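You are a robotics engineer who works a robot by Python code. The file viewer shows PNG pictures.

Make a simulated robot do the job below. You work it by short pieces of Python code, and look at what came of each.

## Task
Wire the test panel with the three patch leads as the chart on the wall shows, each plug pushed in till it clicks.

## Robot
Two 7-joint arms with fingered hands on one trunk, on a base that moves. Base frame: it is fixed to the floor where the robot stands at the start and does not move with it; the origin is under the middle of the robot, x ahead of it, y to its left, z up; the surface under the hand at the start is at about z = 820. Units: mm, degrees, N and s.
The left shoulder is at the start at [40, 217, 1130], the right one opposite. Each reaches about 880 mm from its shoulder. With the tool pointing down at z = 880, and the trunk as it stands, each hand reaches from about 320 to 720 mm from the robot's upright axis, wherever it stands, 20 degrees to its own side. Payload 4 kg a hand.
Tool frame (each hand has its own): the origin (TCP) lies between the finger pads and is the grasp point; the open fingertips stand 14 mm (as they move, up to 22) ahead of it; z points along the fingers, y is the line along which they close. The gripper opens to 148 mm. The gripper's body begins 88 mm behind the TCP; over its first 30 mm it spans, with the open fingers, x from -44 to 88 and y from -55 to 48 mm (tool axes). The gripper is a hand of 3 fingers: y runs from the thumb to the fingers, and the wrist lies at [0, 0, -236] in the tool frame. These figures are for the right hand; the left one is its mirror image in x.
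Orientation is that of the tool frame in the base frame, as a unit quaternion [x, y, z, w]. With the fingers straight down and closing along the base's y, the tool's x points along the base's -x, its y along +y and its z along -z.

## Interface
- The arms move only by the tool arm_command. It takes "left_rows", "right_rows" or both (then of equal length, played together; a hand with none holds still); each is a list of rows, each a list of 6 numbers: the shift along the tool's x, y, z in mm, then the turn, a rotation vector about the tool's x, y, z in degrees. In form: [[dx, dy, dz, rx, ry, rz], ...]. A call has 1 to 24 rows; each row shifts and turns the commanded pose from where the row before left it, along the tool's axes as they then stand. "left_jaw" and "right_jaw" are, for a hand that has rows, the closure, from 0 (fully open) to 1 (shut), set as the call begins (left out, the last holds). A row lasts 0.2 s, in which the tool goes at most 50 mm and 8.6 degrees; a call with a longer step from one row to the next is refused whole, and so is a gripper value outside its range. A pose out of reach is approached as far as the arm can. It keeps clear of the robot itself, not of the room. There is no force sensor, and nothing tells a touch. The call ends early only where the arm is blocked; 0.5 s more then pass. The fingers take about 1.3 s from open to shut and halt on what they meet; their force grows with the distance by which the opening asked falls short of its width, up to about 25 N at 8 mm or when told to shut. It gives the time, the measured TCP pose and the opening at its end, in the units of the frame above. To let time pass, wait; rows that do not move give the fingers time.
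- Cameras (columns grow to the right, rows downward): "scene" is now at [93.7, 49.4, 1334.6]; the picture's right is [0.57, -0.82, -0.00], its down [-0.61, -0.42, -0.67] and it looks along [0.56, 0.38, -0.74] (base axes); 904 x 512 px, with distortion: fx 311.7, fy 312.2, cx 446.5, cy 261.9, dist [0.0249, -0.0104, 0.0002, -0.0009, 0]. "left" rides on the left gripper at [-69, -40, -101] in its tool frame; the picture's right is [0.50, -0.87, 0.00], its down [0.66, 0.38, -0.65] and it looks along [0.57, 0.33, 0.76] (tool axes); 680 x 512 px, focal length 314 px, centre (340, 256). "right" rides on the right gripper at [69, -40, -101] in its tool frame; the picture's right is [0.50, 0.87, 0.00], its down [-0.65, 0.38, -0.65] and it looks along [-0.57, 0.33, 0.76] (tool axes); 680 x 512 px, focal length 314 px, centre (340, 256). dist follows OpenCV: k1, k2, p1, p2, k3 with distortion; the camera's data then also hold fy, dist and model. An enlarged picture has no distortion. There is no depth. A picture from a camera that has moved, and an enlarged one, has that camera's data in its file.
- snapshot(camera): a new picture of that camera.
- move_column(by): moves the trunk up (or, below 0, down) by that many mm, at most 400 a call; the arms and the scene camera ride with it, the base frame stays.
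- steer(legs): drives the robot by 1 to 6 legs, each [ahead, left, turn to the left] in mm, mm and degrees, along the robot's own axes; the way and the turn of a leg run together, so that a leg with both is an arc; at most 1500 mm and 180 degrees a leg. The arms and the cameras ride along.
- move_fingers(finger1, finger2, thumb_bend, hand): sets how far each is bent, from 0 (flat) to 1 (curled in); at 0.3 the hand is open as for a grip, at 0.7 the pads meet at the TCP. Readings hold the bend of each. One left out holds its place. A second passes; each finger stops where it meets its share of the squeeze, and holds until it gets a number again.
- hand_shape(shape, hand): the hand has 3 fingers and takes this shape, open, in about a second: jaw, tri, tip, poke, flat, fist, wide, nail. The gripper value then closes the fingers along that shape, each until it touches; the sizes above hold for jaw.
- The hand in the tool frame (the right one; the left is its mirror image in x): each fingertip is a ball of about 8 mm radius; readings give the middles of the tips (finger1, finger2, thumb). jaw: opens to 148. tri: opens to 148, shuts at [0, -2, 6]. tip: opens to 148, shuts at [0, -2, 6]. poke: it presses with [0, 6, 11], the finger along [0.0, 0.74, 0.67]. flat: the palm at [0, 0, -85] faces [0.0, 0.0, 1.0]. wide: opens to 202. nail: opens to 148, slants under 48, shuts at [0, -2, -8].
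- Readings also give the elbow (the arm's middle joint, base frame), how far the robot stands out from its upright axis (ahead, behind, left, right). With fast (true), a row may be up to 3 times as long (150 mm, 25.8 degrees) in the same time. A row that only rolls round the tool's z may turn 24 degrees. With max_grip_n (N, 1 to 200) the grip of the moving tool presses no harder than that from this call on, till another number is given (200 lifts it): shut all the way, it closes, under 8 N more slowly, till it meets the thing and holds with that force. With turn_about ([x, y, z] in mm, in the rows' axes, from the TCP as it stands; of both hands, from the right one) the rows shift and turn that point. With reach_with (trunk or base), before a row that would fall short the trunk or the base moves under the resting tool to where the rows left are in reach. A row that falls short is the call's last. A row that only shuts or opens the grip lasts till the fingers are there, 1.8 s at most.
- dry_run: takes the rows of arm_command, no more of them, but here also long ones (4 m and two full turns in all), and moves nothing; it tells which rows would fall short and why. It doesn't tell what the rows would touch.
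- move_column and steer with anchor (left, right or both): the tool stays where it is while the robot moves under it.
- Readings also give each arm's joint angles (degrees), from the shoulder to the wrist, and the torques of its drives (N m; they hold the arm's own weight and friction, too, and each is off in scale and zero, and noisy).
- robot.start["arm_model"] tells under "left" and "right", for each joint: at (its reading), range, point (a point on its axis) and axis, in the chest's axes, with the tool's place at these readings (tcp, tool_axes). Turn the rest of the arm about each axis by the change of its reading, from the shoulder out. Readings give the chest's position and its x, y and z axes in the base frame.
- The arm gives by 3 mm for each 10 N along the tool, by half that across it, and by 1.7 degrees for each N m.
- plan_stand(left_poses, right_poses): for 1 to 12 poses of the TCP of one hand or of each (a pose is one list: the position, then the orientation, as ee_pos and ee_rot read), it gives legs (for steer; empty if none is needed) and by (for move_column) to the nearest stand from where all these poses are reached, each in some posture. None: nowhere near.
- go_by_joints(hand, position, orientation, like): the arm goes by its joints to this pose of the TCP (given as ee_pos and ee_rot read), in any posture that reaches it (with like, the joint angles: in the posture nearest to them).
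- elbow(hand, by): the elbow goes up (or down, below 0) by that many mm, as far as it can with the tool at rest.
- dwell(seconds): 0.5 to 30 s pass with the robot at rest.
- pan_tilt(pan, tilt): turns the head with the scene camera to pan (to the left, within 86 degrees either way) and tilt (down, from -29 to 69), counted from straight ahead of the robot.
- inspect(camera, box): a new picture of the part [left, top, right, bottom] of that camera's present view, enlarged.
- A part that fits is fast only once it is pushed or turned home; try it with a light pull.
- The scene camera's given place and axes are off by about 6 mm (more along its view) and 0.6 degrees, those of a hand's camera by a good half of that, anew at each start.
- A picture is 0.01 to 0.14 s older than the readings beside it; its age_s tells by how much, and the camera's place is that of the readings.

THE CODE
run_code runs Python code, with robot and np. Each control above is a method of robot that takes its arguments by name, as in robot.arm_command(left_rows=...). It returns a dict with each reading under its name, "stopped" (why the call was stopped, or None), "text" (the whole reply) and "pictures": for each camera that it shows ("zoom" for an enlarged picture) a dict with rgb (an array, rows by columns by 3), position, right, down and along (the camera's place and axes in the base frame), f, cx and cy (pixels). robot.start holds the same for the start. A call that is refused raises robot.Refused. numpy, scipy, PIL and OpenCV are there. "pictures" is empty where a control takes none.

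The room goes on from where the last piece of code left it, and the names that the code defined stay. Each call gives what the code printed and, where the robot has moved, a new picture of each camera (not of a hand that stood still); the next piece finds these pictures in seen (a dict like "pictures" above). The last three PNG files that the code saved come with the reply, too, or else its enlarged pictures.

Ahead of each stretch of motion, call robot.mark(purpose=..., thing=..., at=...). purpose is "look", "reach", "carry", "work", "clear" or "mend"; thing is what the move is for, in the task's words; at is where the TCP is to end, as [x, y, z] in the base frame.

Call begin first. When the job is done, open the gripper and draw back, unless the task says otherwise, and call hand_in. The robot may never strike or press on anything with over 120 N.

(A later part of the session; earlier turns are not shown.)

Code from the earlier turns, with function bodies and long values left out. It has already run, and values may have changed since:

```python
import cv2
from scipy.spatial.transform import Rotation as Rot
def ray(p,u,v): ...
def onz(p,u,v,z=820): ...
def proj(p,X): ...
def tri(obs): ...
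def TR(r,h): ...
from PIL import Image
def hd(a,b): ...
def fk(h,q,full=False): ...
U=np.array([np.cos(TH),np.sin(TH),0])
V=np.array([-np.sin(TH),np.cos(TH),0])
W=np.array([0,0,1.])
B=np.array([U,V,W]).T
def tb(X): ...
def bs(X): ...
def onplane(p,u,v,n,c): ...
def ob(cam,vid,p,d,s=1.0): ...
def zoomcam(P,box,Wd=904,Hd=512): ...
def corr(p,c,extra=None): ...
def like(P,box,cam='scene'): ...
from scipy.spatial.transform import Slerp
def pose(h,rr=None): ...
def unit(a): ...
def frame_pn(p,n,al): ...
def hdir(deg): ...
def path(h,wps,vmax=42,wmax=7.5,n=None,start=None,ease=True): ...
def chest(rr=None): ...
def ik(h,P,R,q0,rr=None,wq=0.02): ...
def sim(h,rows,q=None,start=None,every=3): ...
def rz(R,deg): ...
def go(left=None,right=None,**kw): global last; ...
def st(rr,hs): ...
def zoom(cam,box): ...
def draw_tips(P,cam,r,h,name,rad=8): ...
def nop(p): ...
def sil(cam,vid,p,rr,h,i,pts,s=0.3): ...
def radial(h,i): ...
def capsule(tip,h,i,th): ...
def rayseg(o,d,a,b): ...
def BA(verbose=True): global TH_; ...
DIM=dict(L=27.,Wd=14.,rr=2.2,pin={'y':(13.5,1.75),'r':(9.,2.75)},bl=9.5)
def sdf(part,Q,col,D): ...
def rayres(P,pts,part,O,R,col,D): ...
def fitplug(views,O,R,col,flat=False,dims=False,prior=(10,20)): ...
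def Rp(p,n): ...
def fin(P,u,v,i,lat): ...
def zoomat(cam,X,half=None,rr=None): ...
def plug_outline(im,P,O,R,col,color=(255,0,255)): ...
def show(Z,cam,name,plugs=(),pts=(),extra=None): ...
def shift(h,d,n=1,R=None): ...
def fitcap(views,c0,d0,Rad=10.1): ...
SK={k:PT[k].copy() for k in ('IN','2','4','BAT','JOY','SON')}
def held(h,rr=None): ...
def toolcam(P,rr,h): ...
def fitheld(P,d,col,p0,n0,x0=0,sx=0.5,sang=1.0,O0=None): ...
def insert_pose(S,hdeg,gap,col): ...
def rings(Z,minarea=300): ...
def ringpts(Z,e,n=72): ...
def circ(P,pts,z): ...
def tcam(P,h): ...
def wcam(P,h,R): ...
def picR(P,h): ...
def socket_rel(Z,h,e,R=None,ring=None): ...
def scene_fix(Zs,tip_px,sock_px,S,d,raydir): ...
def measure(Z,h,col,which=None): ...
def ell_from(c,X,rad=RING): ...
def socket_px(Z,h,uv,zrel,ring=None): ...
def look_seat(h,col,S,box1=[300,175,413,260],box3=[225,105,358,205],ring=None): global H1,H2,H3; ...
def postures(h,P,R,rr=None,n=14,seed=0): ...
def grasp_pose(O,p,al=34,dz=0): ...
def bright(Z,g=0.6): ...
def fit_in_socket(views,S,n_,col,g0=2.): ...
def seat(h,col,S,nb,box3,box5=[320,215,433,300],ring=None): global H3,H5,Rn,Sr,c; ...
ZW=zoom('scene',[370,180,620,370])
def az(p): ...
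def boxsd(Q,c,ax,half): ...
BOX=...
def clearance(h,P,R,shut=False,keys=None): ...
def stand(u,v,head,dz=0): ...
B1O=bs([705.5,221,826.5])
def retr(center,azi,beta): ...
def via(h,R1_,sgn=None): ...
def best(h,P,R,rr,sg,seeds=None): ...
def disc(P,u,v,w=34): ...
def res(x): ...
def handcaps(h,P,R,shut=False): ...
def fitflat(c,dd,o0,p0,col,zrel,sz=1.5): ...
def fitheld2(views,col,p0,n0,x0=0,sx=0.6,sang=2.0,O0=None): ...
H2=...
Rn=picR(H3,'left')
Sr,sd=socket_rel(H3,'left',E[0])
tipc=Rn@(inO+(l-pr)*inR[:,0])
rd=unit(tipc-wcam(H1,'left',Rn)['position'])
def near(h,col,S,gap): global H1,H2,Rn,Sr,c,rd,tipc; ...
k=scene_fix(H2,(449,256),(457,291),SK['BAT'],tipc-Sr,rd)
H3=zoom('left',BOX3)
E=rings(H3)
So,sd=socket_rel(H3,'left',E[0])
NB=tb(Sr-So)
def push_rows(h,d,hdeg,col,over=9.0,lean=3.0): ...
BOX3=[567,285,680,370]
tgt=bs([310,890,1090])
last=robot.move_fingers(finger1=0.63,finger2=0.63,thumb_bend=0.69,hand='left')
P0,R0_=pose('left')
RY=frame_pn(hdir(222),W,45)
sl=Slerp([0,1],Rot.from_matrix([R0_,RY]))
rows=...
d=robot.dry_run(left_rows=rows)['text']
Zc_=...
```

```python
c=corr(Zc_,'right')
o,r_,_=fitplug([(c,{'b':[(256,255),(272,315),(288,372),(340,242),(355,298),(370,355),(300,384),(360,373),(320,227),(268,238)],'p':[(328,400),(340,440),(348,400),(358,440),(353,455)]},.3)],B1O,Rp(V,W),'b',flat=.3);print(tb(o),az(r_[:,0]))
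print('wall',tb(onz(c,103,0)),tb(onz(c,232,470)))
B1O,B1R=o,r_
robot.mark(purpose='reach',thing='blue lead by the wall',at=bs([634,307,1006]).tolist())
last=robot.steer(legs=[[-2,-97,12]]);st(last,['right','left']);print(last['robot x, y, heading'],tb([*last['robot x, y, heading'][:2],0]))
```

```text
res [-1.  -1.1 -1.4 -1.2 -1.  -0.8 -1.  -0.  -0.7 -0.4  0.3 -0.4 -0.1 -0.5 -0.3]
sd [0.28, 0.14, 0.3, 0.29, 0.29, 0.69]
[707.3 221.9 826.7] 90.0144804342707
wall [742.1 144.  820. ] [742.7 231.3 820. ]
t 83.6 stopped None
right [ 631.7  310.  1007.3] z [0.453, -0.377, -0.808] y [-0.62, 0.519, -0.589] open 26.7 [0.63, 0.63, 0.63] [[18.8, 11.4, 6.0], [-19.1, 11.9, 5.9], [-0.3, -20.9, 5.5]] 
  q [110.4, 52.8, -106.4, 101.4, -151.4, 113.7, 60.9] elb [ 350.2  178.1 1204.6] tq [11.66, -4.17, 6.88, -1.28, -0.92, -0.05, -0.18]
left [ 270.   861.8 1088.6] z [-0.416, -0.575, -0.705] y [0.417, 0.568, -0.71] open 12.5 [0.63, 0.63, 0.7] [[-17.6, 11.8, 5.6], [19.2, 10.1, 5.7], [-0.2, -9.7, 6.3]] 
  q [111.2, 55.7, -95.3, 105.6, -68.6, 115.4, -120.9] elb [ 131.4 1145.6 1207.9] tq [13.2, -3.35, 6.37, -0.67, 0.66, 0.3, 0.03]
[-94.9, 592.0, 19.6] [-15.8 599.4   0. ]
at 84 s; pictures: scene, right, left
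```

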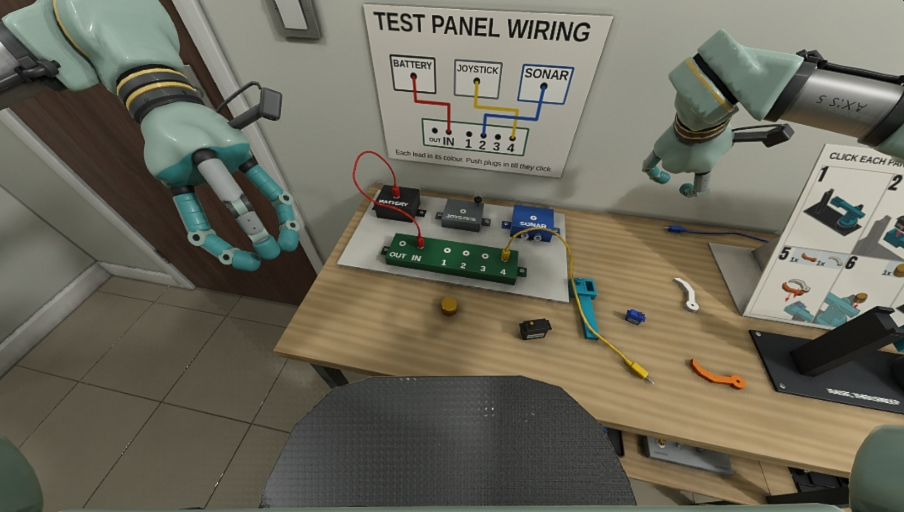

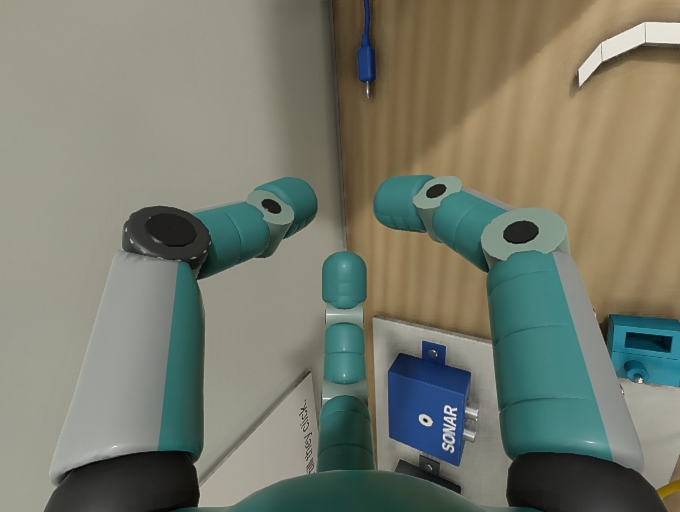

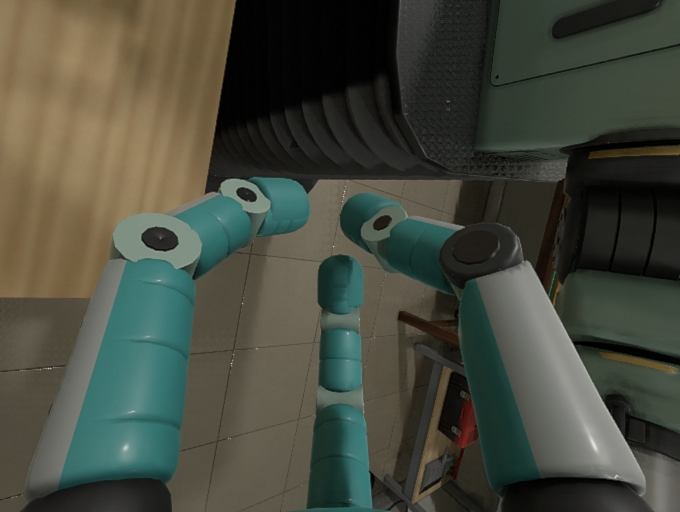

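```python
S3=robot.snapshot(camera='scene')['pictures']['scene']
Yz=zoom('scene',[480,210,680,395])
def mask(Z,col):
    hsv=cv2.cvtColor(Z['rgb'],cv2.COLOR_RGB2HSV).astype(int);H,S_,V_=hsv[...,0],hsv[...,1],hsv[...,2]
    return {'y':(H>=19)&(H<=30)&(S_>165)&(V_>70),'r':((H<6)|(H>172))&(S_>150)&(V_>50),'b':(H>=105)&(H<=120)&(S_>140)&(V_>30)}[col]
def cord3d(views,col,lo,hi,step=3,tol=1.2):
    g=np.array(np.meshgrid(*[np.arange(a,b,step) for a,b in zip(lo,hi)],indexing='ij')).reshape(3,-1).T@B.T
    ok=np.ones(len(g),bool)
    for Z,cam in views:
        P=corr(Z,cam);D=cv2.distanceTransform((~mask(Z,col)).astype(np.uint8),cv2.DIST_L2,3)
        X=g-P['position'];z=X@P['along'];x=X@P['right']/z;y=X@P['down']/z
        if P.get('dist') is not None:
            k1,k2=P['dist'][:2];r2=x*x+y*y;s=1+k1*r2+k2*r2*r2;x,y=x*s,y*s
        u=(P['cx']+P['f']*x).astype(int);v=(P['cy']+P['f']*y).astype(int);ins=(u>=0)&(v>=0)&(u<D.shape[1])&(v<D.shape[0])&(z>0)
        d=np.full(len(g),99.);d[ins]=D[v[ins],u[ins]]*z[ins]/P['f'];ok&=d<tol
    return g[ok]@B
Sprev=Image.fromarray(Yz['rgb']);Sprev.save('a.png')
YC=cord3d([(Yz,'scene'),(ZW,'scene')],'y',[300,330,821],[600,620,1000],tol=1.5)
for v0 in range(400,610,20):
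    q=YC[(YC[:,1]>=v0)&(YC[:,1]<v0+20)]
    if len(q): print(v0,len(q),q.min(0),q.max(0))
BOX['wall']=(bs([791.3,500,1100]),B,np.array([50.,2000,600]))
BOX['teal']=(bs([488,432,835]),B,np.array([22.,26,17]));BOX['tealbar']=(bs([420,425,826]),B,np.array([52.,16,7]));BOX['bservo']=(bs([438,343,835]),B,np.array([12.,18,15]))
def retr2(wf,azi,beta=42):
    "wf: place of the wall-side fingertip (table frame)"
    p=hdir(azi);R=frame_pn(p,W,90-beta);X=bs([wf[0],wf[1],828.7]);return X-R@np.array([-21.4,12.5,6.3]),R
for nm,(P,R) in dict(down=retr2((724.2,213),303),slide1=retr2((714,213),295),slide2=retr2((701,211),285),lay=retr2((611,412),278)).items():
    print(nm,tb(P),{k:v for k,v in clearance('right',P,R).items() if v<60},'cam',tb(P+R@[69,-40,-101]));print('   ',best('right',P,R,last,1,[(-140,90)]))
```

```text
400 321 [327. 402. 821.] [405. 420. 884.]
420 385 [330. 420. 821.] [471. 438. 899.]
440 588 [336. 441. 830.] [513. 459. 905.]
460 508 [399. 462. 869.] [504. 480. 920.]
480 44 [429. 480. 911.] [471. 486. 935.]
500 58 [567. 510. 869.] [597. 519. 899.]
520 295 [348. 522. 824.] [597. 540. 944.]
540 437 [351. 540. 860.] [594. 558. 998.]
560 630 [447. 561. 821.] [570. 579. 998.]
580 1277 [432. 582. 821.] [567. 600. 977.]
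600 34 [435. 600. 920.] [468. 600. 956.]
down [709.  197.1 841.7] {'wall': np.float64(5.9), 'poster': np.float64(49.5)} cam [630.5 191.3 943.6]
    m 19 q [94, 44, -122, 68, -145, 83, 83] elb [392, 221, 1131]
slide1 [696.7 199.4 841.7] {'wall': np.float64(13.1), 'poster': np.float64(54.7)} cam [618.2 204.5 943.6]
    m 20 q [94, 42, -123, 66, -144, 89, 86] elb [399, 234, 1131]
slide2 [681.6 200.6 841.7] {'wall': np.float64(18.0)} cam [605.2 219.3 943.6]
    m 21 q [93, 39, -123, 62, -142, 96, 89] elb [406, 250, 1129]
lay [590.5 404.  841.7] {'son': np.float64(13.3), 'teal': np.float64(19.5)} cam [516.9 431.9 943.6]
    m 21 q [97, 22, -125, 79, -138, 118, 111] elb [433, 356, 1151]
at 84 s; pictures: a.png
```

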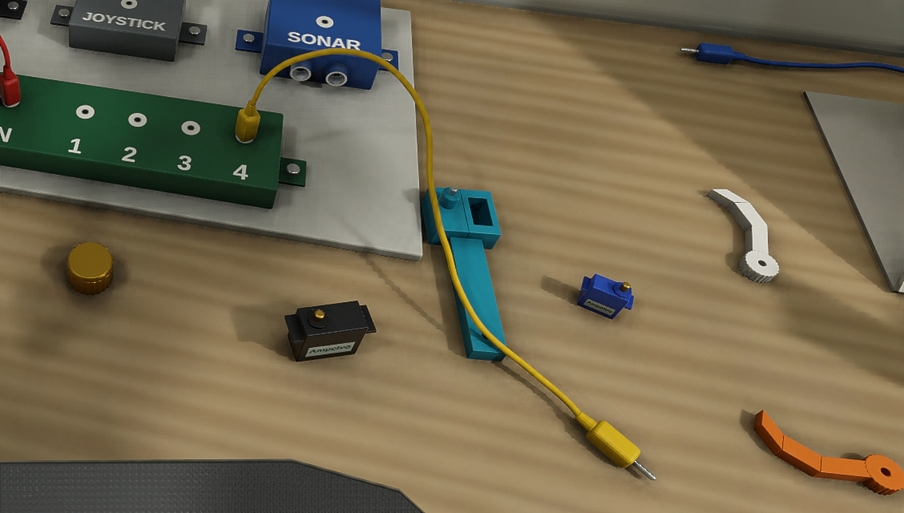

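```python
Dp,DR=retr2((724.2,213),303)
P0,R0_=pose('right');sl=Slerp([0,1],Rot.from_matrix([R0_,DR]))
rows=path('right',[(bs([688,222,915]),sl(.85).as_matrix()),(Dp+25*W-2*U,DR)],vmax=36);d=robot.dry_run(right_rows=rows)['text'];print(len(rows),d)
if d.startswith('every row'):
    robot.mark(purpose='reach',thing='blue lead, plug by the wall',at=Dp.tolist())
    r=go(right=rows)
    Zh=zoom('right',[270,120,470,270]);show(Zh,'right','a.png',[(B1O,B1R,'b')],[bs([741.5,v,820]) for v in (150,180,210,240)])
    Zs_=zoomat('scene',B1O,60);show(Zs_,'scene','b.png',[(B1O,B1R,'b')])
```

```text
7 every row is in reach
right fingertips at the last pose, as now bent (base frame): [[659.0, 279.0, 854.0], [688.0, 303.0, 854.0], [689.0, 273.0, 876.0]]
t 85.4 stopped None
right [708.3 197.3 864.4] z [0.361, -0.564, -0.743] y [-0.402, 0.624, -0.67] open 26.7 [0.63, 0.63, 0.63] [[18.8, 11.4, 6.0], [-19.1, 11.9, 5.9], [-0.3, -20.9, 5.5]] 
  q [92.0, 47.5, -111.7, 71.1, -152.8, 91.8, 76.4] elb [ 378.   206.9 1130.7] tq [13.05, -0.23, 6.07, -2.44, -1.07, -0.08, -0.2]
at 85 s; pictures: scene, right, a.png, b.png
```

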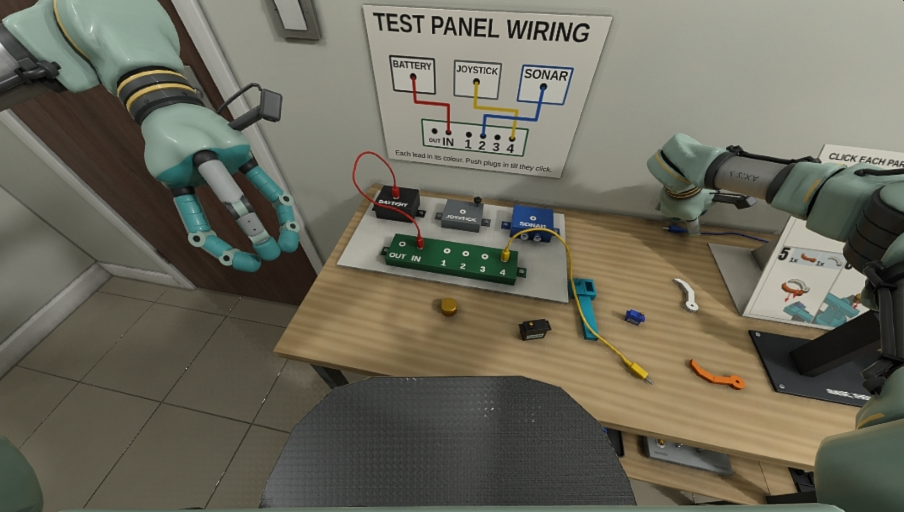

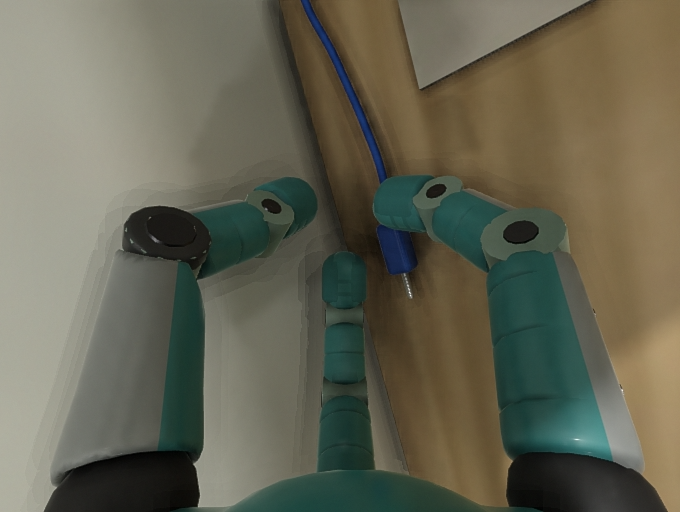

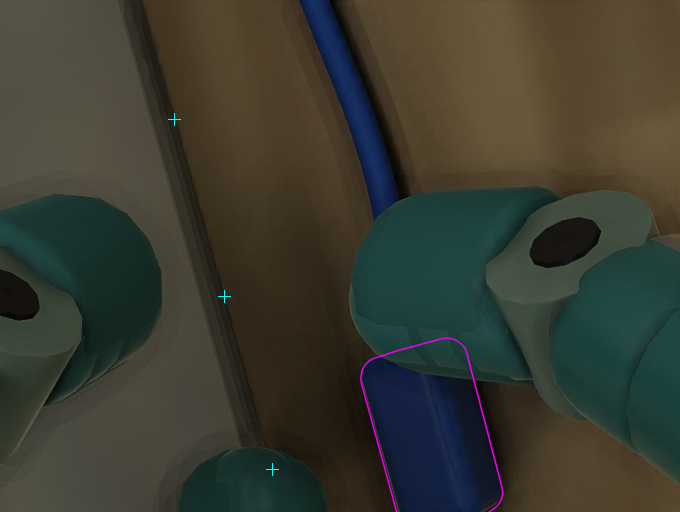

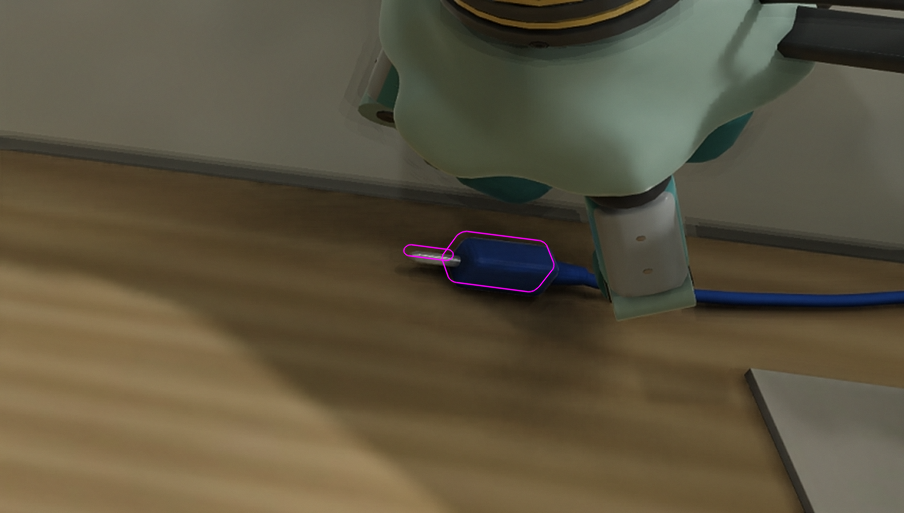

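```python
Rn=picR(Zh,'right');tpic=Zh['position']-Rn@[69.3,-40,-101];print(tb(tpic))
Dp,DR=retr2((725.2,213),303);S1p,S1R=retr2((715,213),296);S2p,S2R=retr2((702,211),287)
rows=path('right',[(Dp,DR)],n=3,start=((tpic+pose('right')[0])/2,pose('right')[1]))+path('right',[(S1p,S1R),(S2p,S2R)],n=5,start=(Dp,DR))
r=go(right=rows)
Zh=zoom('right',[270,170,450,305]);Image.fromarray(bright(Zh,.75)).save('a.png')
Zs_=zoomat('scene',B1O,60);Image.fromarray(Zs_['rgb']).save('b.png')
```

```text
[708.8 196.  864.2]
t 87.4 stopped None
right [683.7 199.  844.3] z [0.2, -0.639, -0.743] y [-0.22, 0.71, -0.669] open 26.8 [0.63, 0.63, 0.63] [[18.8, 11.4, 6.0], [-19.1, 11.9, 5.9], [-0.3, -20.9, 5.5]] 
  q [92.4, 42.2, -117.7, 65.9, -148.2, 99.3, 86.1] elb [ 400.4  233.1 1121.9] tq [13.46, -1.57, 5.36, -2.5, -0.74, 0.06, -0.36]
at 87 s; pictures: scene, right, a.png, b.png
```

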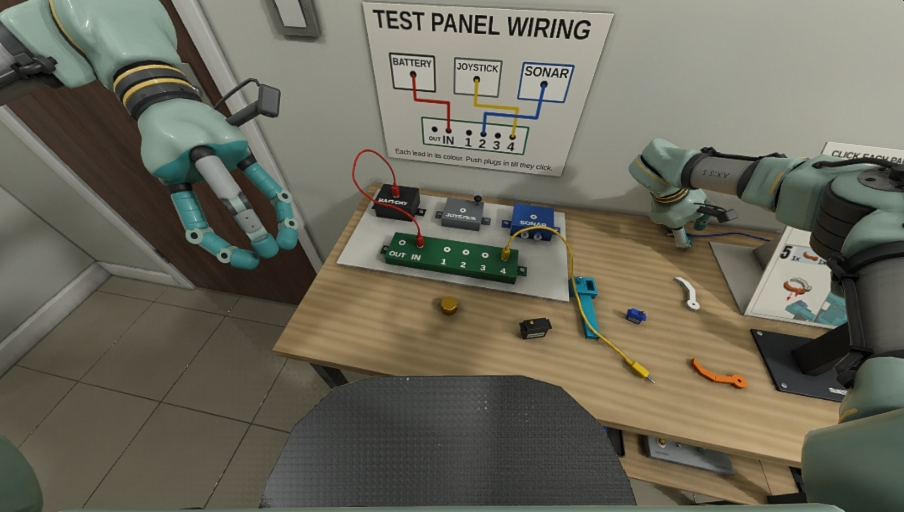

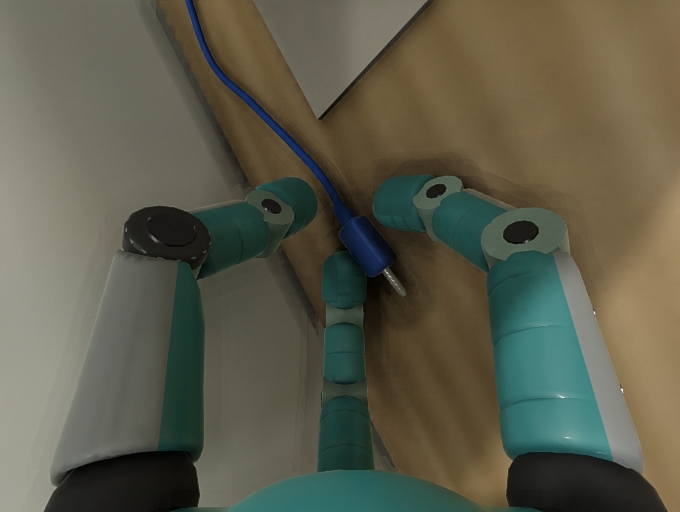

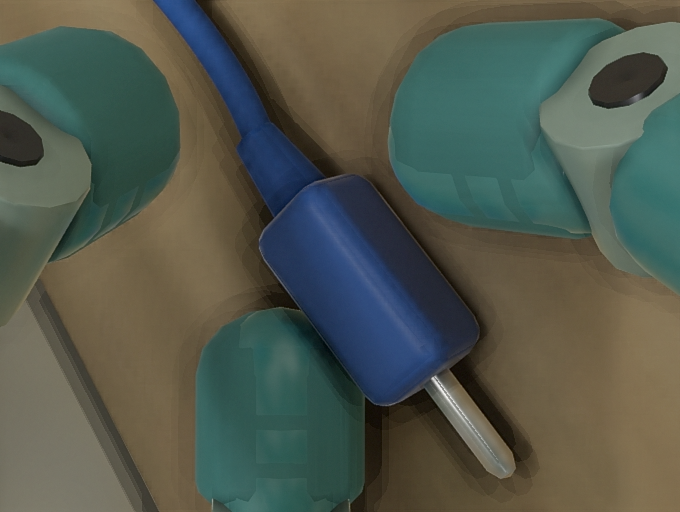

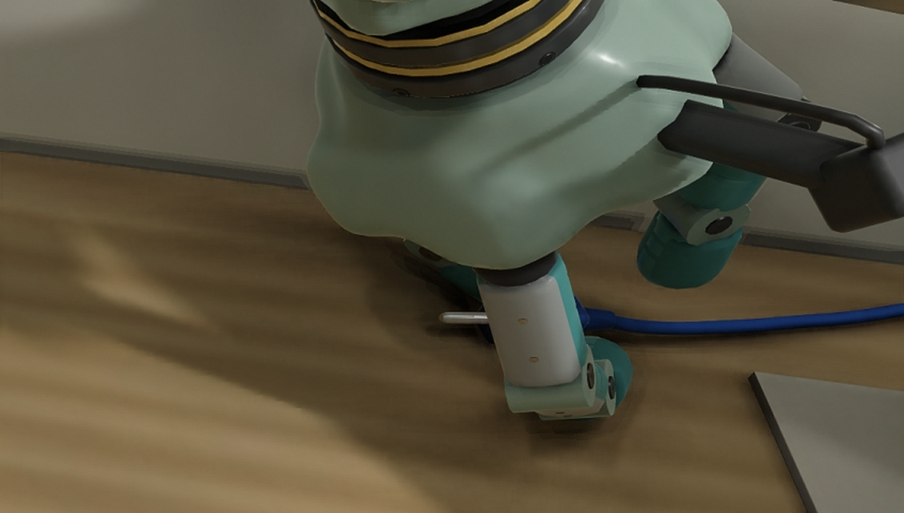

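```python
Rn=picR(Zh,'right');c=wcam(Zh,'right',Rn)
dd={'b':[(259,245),(265,228),(310,183),(350,174),(372,183),(425,254),(479,330),(472,350),(395,403),(372,403),(310,322)],'p':[(445,410),(488,468),(503,478),(516,467),(512,452),(470,395)]}
o,r_=fitflat(c,dd,bs([-2,22,-17]),hdir(102),'b',-17.8);print('from TCP',tb(o),az(r_[:,0]))
R2_=frame_pn(-r_[:,0],W,48)
tgt=o-11.5*r_[:,0]+(10.5-6.5)*W-R2_@np.array([0,7.5,4.5]);print('move',tb(tgt))
```

```text
res [-0.2  0.1  0.3 -0.3  0.4 -0.8 -0.6  0.1 -0.8  0.5 -0.  -1.  -0.5  0.9  0.3 -0.5  0.3]
from TCP [  1.   19.1 -16.9] 100.45227753190692
move [ 3.5  5.3 -4.6]
at 87 s; pictures: none, as the robot has not moved
```

```python
P0,R0_=pose('right');R2_=frame_pn(hdir(283),W,48)
print(clearance('right',P0+bs([3,5.3,-3.6]),R2_,keys=('wall','poster')))
r=go(right=path('right',[(P0+bs([3,5.3,-3.6]),R2_)],n=2))
r=go(right=[[0]*6],right_jaw=1.0)
Lp,LR=retr2((611,412),276)
robot.mark(purpose='carry',thing='blue lead out from behind the poster',at=Lp.tolist())
P0,R0_=pose('right')
r=go(right=path('right',[(P0+bs([-12,22,16]),R0_)],n=2))
Zh=zoom('right',[270,170,450,305]);Image.fromarray(bright(Zh,.75)).save('a.png')
```

```text
{'wall': np.float64(10.9), 'poster': np.float64(73.3)}
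t 88.9 stopped None
right [685.6 204.3 840.7] z [0.152, -0.652, -0.743] y [-0.171, 0.723, -0.67] open 25.3 [0.63, 0.63, 0.63] [[18.0, 10.0, 6.6], [-18.9, 8.9, 5.9], [-0.3, -20.9, 5.5]] 
  q [91.1, 39.0, -117.3, 60.0, -146.6, 101.1, 85.8] elb [ 407.   251.9 1118.9] tq [13.42, -0.18, 4.13, -3.09, -0.61, 0.0, -0.32]
t 90.7 stopped None
right [684.4 203.6 840.8] z [0.151, -0.653, -0.743] y [-0.169, 0.723, -0.67] open 7.8 [0.68, 0.69, 0.73] [[12.0, 4.7, 4.0], [-11.1, 4.4, 3.9], [0.3, -2.5, 2.7]] 
  q [91.1, 39.0, -117.3, 59.9, -146.6, 101.0, 85.8] elb [ 406.9  251.1 1117.3] tq [14.29, -1.45, 4.56, -2.44, -0.72, 0.09, -0.23]
t 91.7 stopped None
right [672.9 226.1 855.5] z [0.149, -0.653, -0.743] y [-0.164, 0.724, -0.67] open 7.6 [0.68, 0.69, 0.73] [[12.0, 4.7, 4.0], [-10.9, 4.3, 5.3], [0.3, -2.5, 2.7]] 
  q [94.2, 39.2, -118.7, 66.4, -147.6, 105.9, 88.0] elb [ 404.9  250.8 1135.7] tq [13.94, -1.8, 4.49, -3.09, -0.81, 0.27, -0.18]
at 92 s; pictures: scene, right, a.png
```

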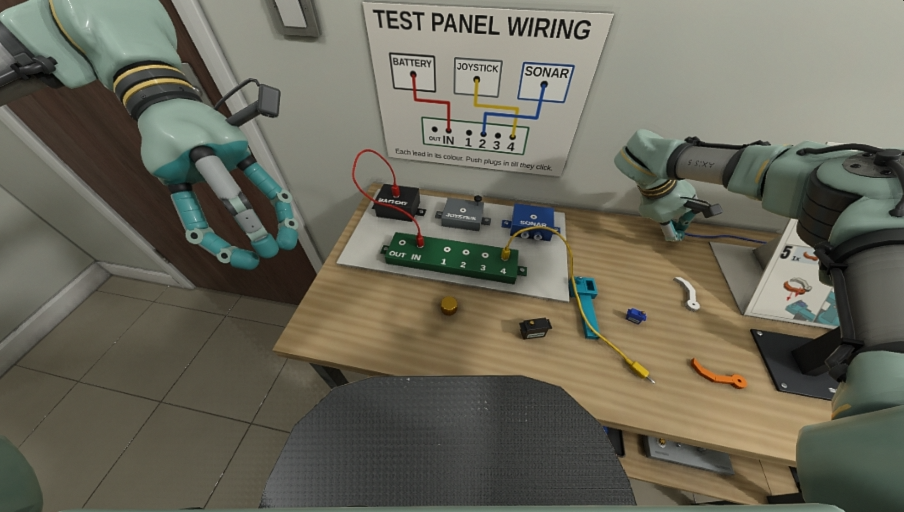

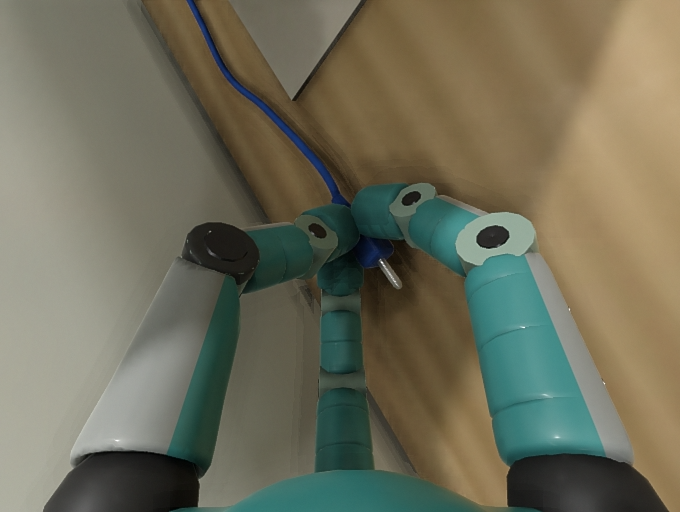

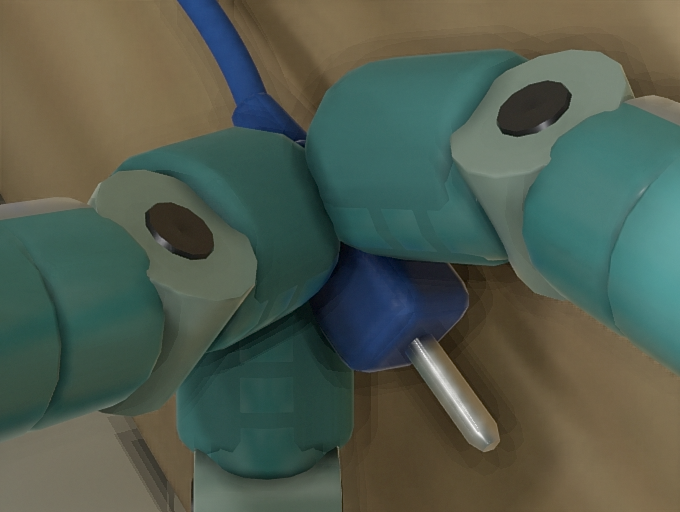

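```python
Rm=frame_pn(hdir(290),W,48);Rl=frame_pn(hdir(274),W,48)
rows=path('right',[(bs([625,285,858]),Rm),(bs([592,345,856]),frame_pn(hdir(280),W,48)),(bs([588,395,848]),Rl),(bs([588,403,840.6]),Rl)],vmax=30)
print(len(rows),clearance('right',bs([588,403,840.6]),Rl,keys=('son','teal','green')));d=robot.dry_run(right_rows=rows)['text'];print(d)
if d.startswith('every row'):
    r=go(right=rows)
    Zs_=zoom('scene',[560,190,800,330]);Image.fromarray(Zs_['rgb']).save('b.png')
```

```text
8 {'green': np.float64(68.5), 'son': np.float64(15.3), 'teal': np.float64(19.7)}
every row is in reach
right fingertips at the last pose, as now bent (base frame): [[518.0, 476.0, 835.0], [541.0, 479.0, 835.0], [530.0, 475.0, 841.0]]
t 93.9 stopped None
right [589.1 403.9 840.8] z [0.044, -0.666, -0.744] y [-0.056, 0.742, -0.668] open 6.7 [0.68, 0.69, 0.74] [[12.0, 4.7, 4.0], [-11.1, 4.9, 3.9], [0.3, -2.4, 2.5]] 
  q [93.6, 23.7, -118.1, 77.6, -146.1, 126.9, 106.2] elb [ 430.6  347.  1135.7] tq [14.53, 0.15, 5.29, -2.31, -0.62, 0.18, -0.12]
at 94 s; pictures: scene, right, b.png
```

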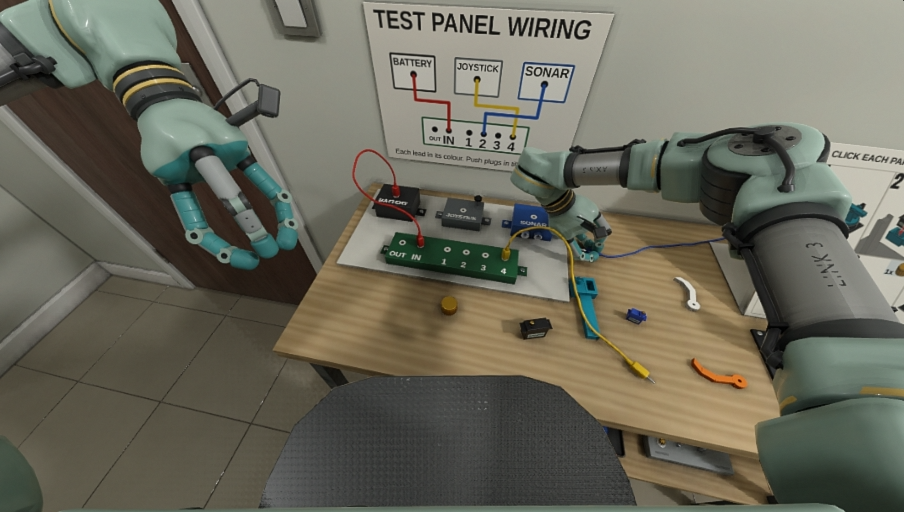

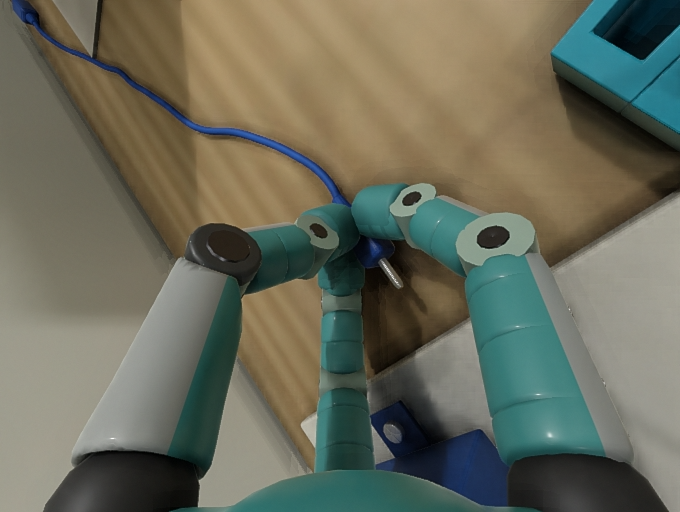

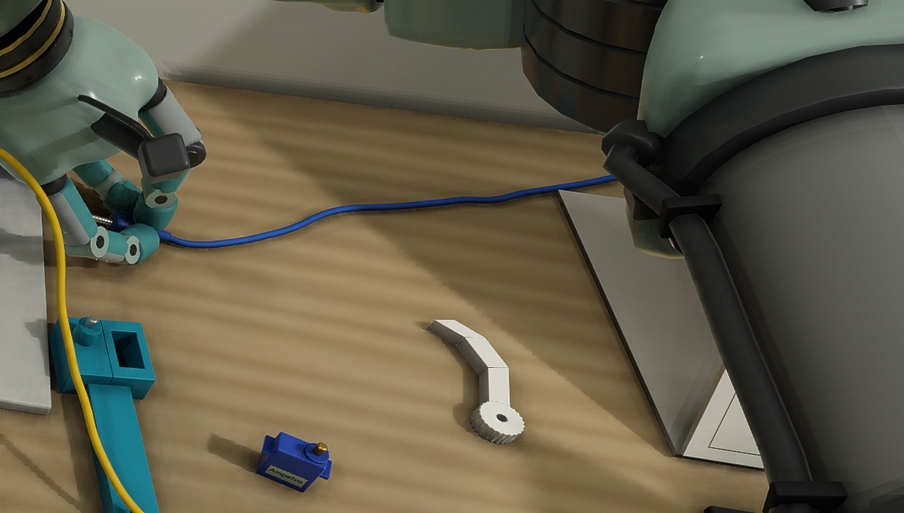

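```python
P0,R0_=pose('right')
robot.mark(purpose='reach',thing='blue plug, gripped from its cord side',at=bs([592,400,839]).tolist())
r=go(right=shift('right',[0,0,3],1)+path('right',[(P0+bs([0,-8,50]),R0_)],n=2,start=(P0+3*W,R0_)),right_jaw=0.82)
Zh=zoom('right',[330,130,510,265]);Image.fromarray(bright(Zh,.75)).save('a.png')
Zs_=zoom('scene',[545,215,665,285]);Image.fromarray(Zs_['rgb']).save('b.png')
```

```text
t 95.1 stopped None
right [588.8 394.5 892.5] z [0.046, -0.666, -0.744] y [-0.058, 0.742, -0.668] open 26.0 [0.62, 0.63, 0.63] [[20.9, 11.0, 6.0], [-19.0, 11.2, 6.1], [-0.4, -20.0, 5.5]] 
  q [100.3, 25.4, -119.5, 81.0, -144.2, 130.0, 102.8] elb [ 428.6  333.7 1168.2] tq [14.4, -1.15, 4.99, -2.62, -0.48, 0.36, -0.35]
at 95 s; pictures: scene, right, a.png, b.png
```

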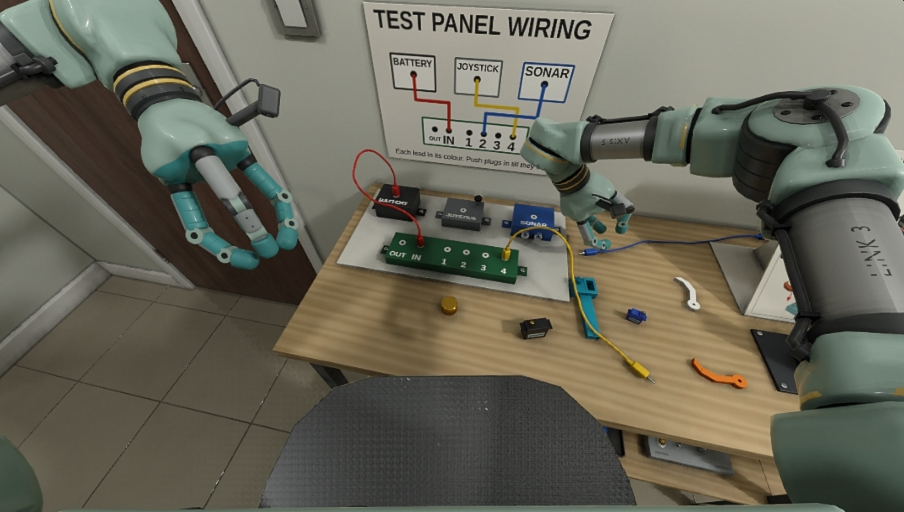

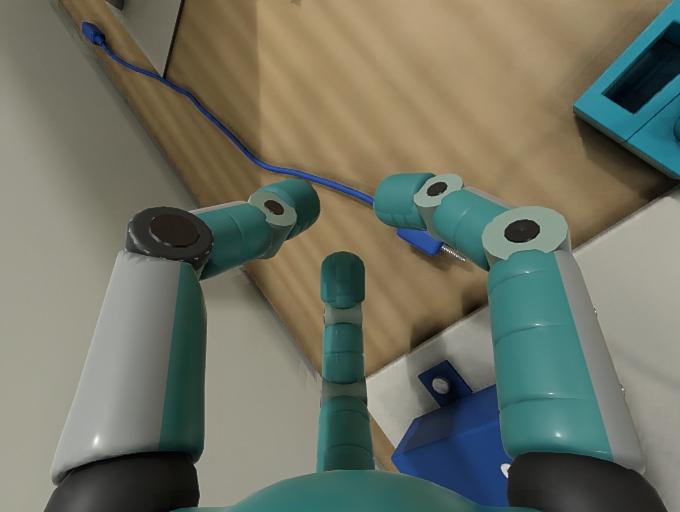

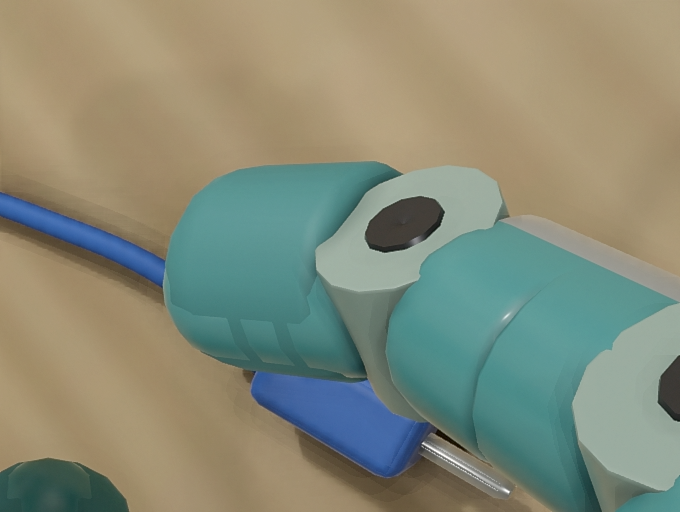

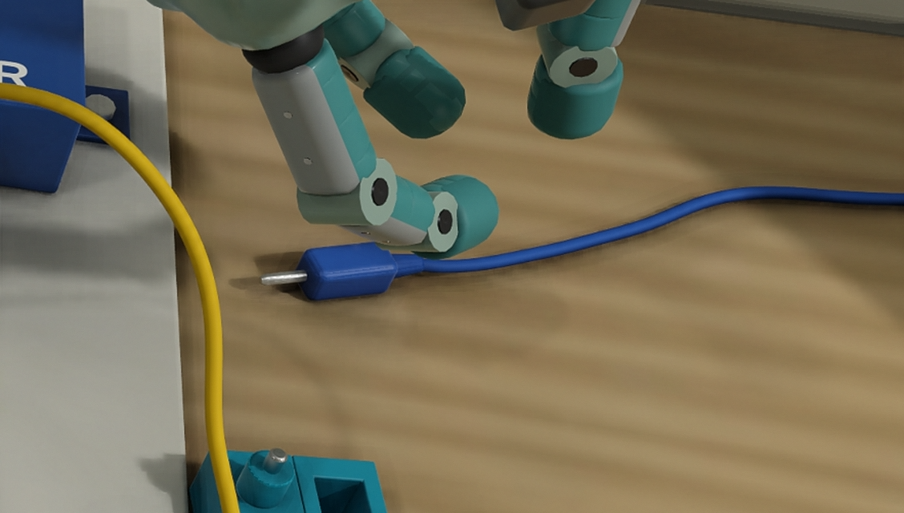

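```python
cs=corr(Zs_,'scene');ch=corr(Zh,'right')
a,b=onz(cs,261,280,826.5),onz(cs,424,264,826.5);p=unit(a-b);print(tb(a),tb(b),np.linalg.norm(a-b),az(p))
B1O,B1R,_=fitplug([(ch,{'b':[(251,385),(254,401),(318,440),(385,477),(400,473),(432,430)],'p':[(450,468),(500,499),(514,491),(470,457)]},.3),
   (cs,{'b':[(312,250),(350,245),(315,301),(350,297),(383,293),(299,268)],'p':[(285,272),(285,284),(261,280)]},.6)],a-13.8*p,Rp(p,W),'b',flat=.3);print(tb(B1O),az(B1R[:,0]))
Gp,GR=grasp_pose(B1O,B1R[:,0]);print(tb(Gp),{k:v for k,v in clearance('right',Gp,GR).items() if v<100},'wrist',tb(Gp-236*GR[:,2]))
print(best('right',Gp,GR,last,1,[(-60,-120)]))
for sd_ in ((-15,600,22),(-12,640,20)): print(sd_,best('right',Gp,GR,stand(*sd_),1,[(-60,-120)]))
```

```text
[580.8 431.7 826.5] [597.  383.8 826.5] 50.5973486434168 108.73834117295988
res [-1.   1.6  1.2  0.8  0.9 -1.3 -0.5  0.5  0.1 -2.  -2.6 -1.9  1.5  1.1  1.1 -2.6 -1.9  2.  -0.7]
sd [0.25, 0.16, 0.38, 0.29, 0.29, 0.74]
[586.5 419.4 826.3] 108.43967346005931
[592.2 402.3 839.1] {'son': np.float64(62.9), 'wall': np.float64(34.6), 'poster': np.float64(59.8), 'teal': np.float64(54.4), 'tealbar': np.float64(91.2)} wrist [654.1 216.7 971. ]
m 24 q [72, 43, -84, 36, -77, 114, -148] elb [384, 227, 1040]
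(-15, 600, 22) m 31 q [66, 63, -82, 53, -68, 104, -140] elb [388, 193, 1053]
(-12, 640, 20) m 22 q [67, 60, -82, 44, -73, 113, -150] elb [387, 232, 1050]
at 95 s; pictures: none, as the robot has not moved
```

```python
f=via('right',GR,-1)
P0,R0_=pose('right')
wps=[(bs([588,392,925]),f(.2)),(bs([588,395,930]),f(.4)),(bs([588,398,925]),f(.6)),(bs([589,402,905]),f(.8))]
rows=path('right',wps,wmax=8.3);print(len(rows));q,stt=sim('right',rows,every=3)
rows2=path('right',[(Gp+22*W,GR)],start=stt,wmax=8);sim('right',rows2,q,stt,every=2)
P,R=P0,R0_;mn={}
for r_ in rows+rows2:
    P=P+R@np.array(r_[:3]);R=R@Rot.from_rotvec(np.radians(r_[3:])).as_matrix()
    for k,v in clearance('right',P,R,keys=('wall','poster','son','teal')).items(): mn[k]=min(mn.get(k,999),v)
print(mn);d=robot.dry_run(right_rows=rows)['text'];print(d)
if d.startswith('every row') and min(mn.values())>25:
    r=go(right=rows)
```

```text
swing 96.89690533357292 roll -201.36792598910807
23
0 [588.7 394.  896.7] q [ 101.   26. -119.   81. -143.  129.   99.] e 0.0 elb [ 427.  331. 1173.] wr [ 577.  546. 1077.]
3 [588.2 392.3 917.8] q [ 104.   32. -116.   82. -134.  123.   77.] e 0.0 elb [ 416.  296. 1192.] wr [ 584.  508. 1123.]
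6 [587.9 392.2 926.5] q [ 105.   36. -113.   80. -125.  118.   53.] e 0.0 elb [ 407.  272. 1196.] wr [ 597.  471. 1148.]
9 [588.  394.  929.6] q [ 105.   40. -110.   78. -116.  113.   29.] e 0.0 elb [ 398.  248. 1191.] wr [ 607.  431. 1162.]
12 [588.  395.8 929.5] q [ 103.   43. -107.   75. -108.  109.    4.] e 0.0 elb [ 391.  228. 1181.] wr [ 617.  391. 1163.]
15 [587.9 397.4 926.4] q [ 100.   46. -104.   71. -100.  106.  -23.] e 0.0 elb [ 384.  213. 1166.] wr [ 627.  350. 1154.]
18 [588.2 399.3 920.1] q [ 96.  49. -99.  68. -92. 104. -49.] e 0.0 elb [ 377.  198. 1147.] wr [ 633.  312. 1134.]
21 [588.9 401.6 907.5] q [ 90.  50. -96.  61. -85. 104. -78.] e 0.0 elb [ 377.  196. 1122.] wr [ 643.  277. 1100.]
22 [589. 402. 905.] q [ 89.  49. -95.  59. -84. 105. -84.] e 0.0 elb [ 378.  198. 1118.] wr [ 646.  272. 1093.]
0 [589.3 402.  901.3] q [ 88.  50. -94.  59. -82. 104. -88.] e 0.0 elb [ 376.  195. 1113.] wr [ 645.  267. 1086.]
2 [590.3 402.1 886.7] q [  83.   50.  -91.   56.  -78.  103. -105.] e 0.0 elb [ 372.  192. 1093.] wr [ 644.  246. 1055.]
4 [591.4 402.2 872. ] q [  78.   49.  -89.   49.  -74.  106. -126.] e 0.0 elb [ 374.  200. 1072.] wr [ 648.  228. 1020.]
6 [592.2 402.3 861.1] q [  76.   45.  -88.   40.  -73.  113. -145.] e 0.0 elb [ 382.  217. 1056.] wr [654. 217. 993.]
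{'son': np.float64(53.6), 'wall': np.float64(19.6), 'poster': np.float64(51.4), 'teal': np.float64(50.3)}
every row is in reach
right fingertips at the last pose, as now bent (base frame): [[542.0, 470.0, 887.0], [508.0, 473.0, 902.0], [534.0, 497.0, 908.0]]
at 95 s; pictures: scene
```

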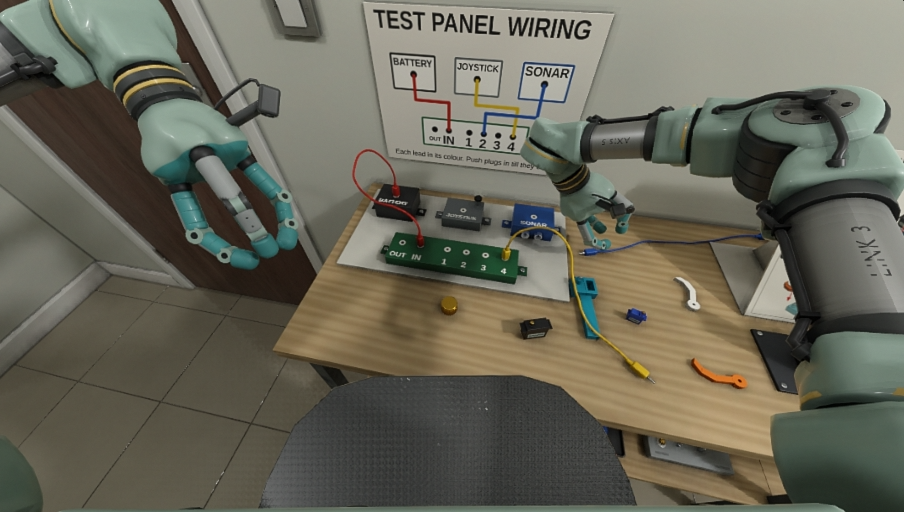

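```python
wps=[(bs([584,388,925]),f(.2)),(bs([574,388,932]),f(.4)),(bs([568,393,927]),f(.6)),(bs([574,400,905]),f(.8))]
rows=path('right',wps,wmax=8.3)
def scan(h,rows,keys,start=None):
    P,R=start or pose(h);mn={}
    for r_ in rows:
        P=P+R@np.array(r_[:3]);R=R@Rot.from_rotvec(np.radians(r_[3:])).as_matrix()
        for k,v in clearance(h,P,R,keys=keys).items(): mn[k]=min(mn.get(k,999),float(v))
    return mn
mn=scan('right',rows,('wall','poster','son','teal'));print(mn);d=robot.dry_run(right_rows=rows)['text'];print(d)
if d.startswith('every row') and min(mn.values())>25:
    r=go(right=rows)
    Zs_=zoom('scene',[580,90,880,330])
```

```text
{'son': 53.8, 'wall': 34.6, 'poster': 85.3, 'teal': 50.1}
every row is in reach
right fingertips at the last pose, as now bent (base frame): [[528.0, 466.0, 887.0], [493.0, 469.0, 902.0], [520.0, 493.0, 908.0]]
t 100.3 stopped None
right [572.5 400.4 903.8] z [-0.238, 0.552, -0.799] y [-0.405, -0.804, -0.435] open 26.0 [0.63, 0.63, 0.63] [[18.3, 11.3, 5.5], [-17.8, 9.3, 6.2], [-0.3, -21.1, 6.7]] 
  q [89.6, 53.1, -95.7, 66.9, -82.0, 101.3, -79.4] elb [ 359.4  177.2 1123.4] tq [11.94, 0.41, 7.25, -1.03, 0.4, 0.4, -0.22]
at 100 s; pictures: scene, right, 283_zoom.png
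```

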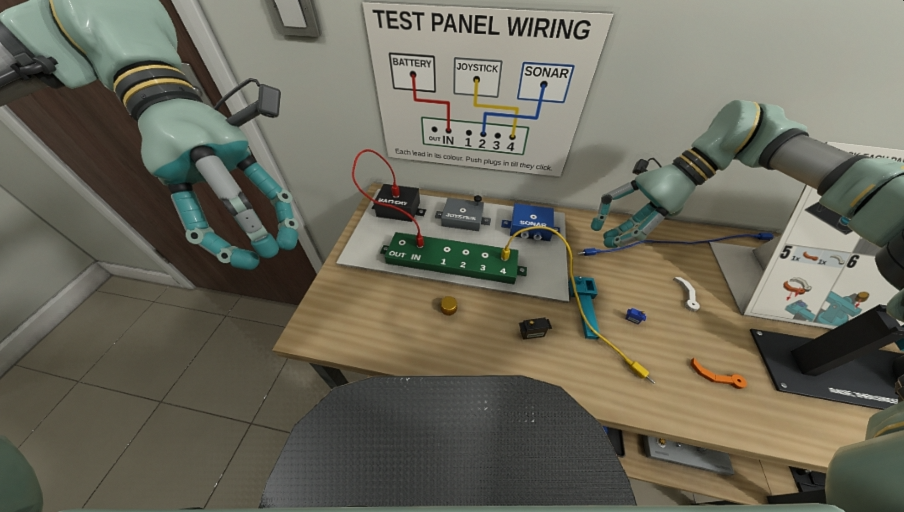

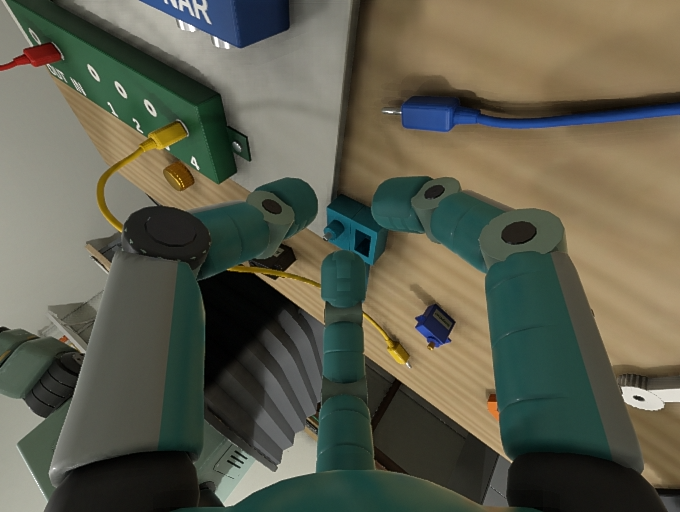

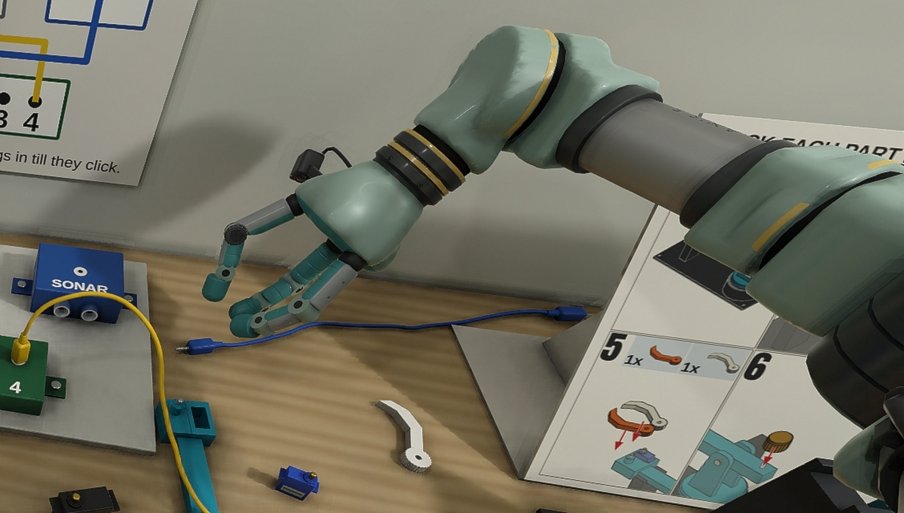

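```python
Zh=zoom('right',[372,70,485,155]);show(Zh,'right','c.png',[(B1O,B1R,'b')])
rows=path('right',[(Gp+18*W,GR)],wmax=8);print(scan('right',rows,('wall','poster')));d=robot.dry_run(right_rows=rows)['text'];print(d)
if d.startswith('every row'):
    r=go(right=rows)
    Zh=zoom('right',[290,150,450,270]);show(Zh,'right','a.png',[(B1O,B1R,'b')])
    Zs_=zoomat('scene',B1O,50);show(Zs_,'scene','b.png',[(B1O,B1R,'b')])
```

```text
{'wall': 34.3, 'poster': 50.3}
every row is in reach
right fingertips at the last pose, as now bent (base frame): [[552.0, 484.0, 845.0], [519.0, 469.0, 845.0], [528.0, 492.0, 871.0]]
t 102.9 stopped None
right [593.3 401.1 856.8] z [-0.259, 0.788, -0.559] y [0.179, -0.529, -0.829] open 26.0 [0.63, 0.63, 0.63] [[18.3, 11.3, 5.5], [-17.8, 9.3, 6.2], [-0.3, -21.1, 6.7]] 
  q [75.6, 46.1, -89.0, 41.2, -71.4, 111.5, -144.4] elb [ 378.6  212.4 1056.8] tq [12.72, 2.81, 4.18, -1.5, 0.48, 0.76, -0.29]
at 103 s; pictures: scene, right, c.png, a.png, b.png
```

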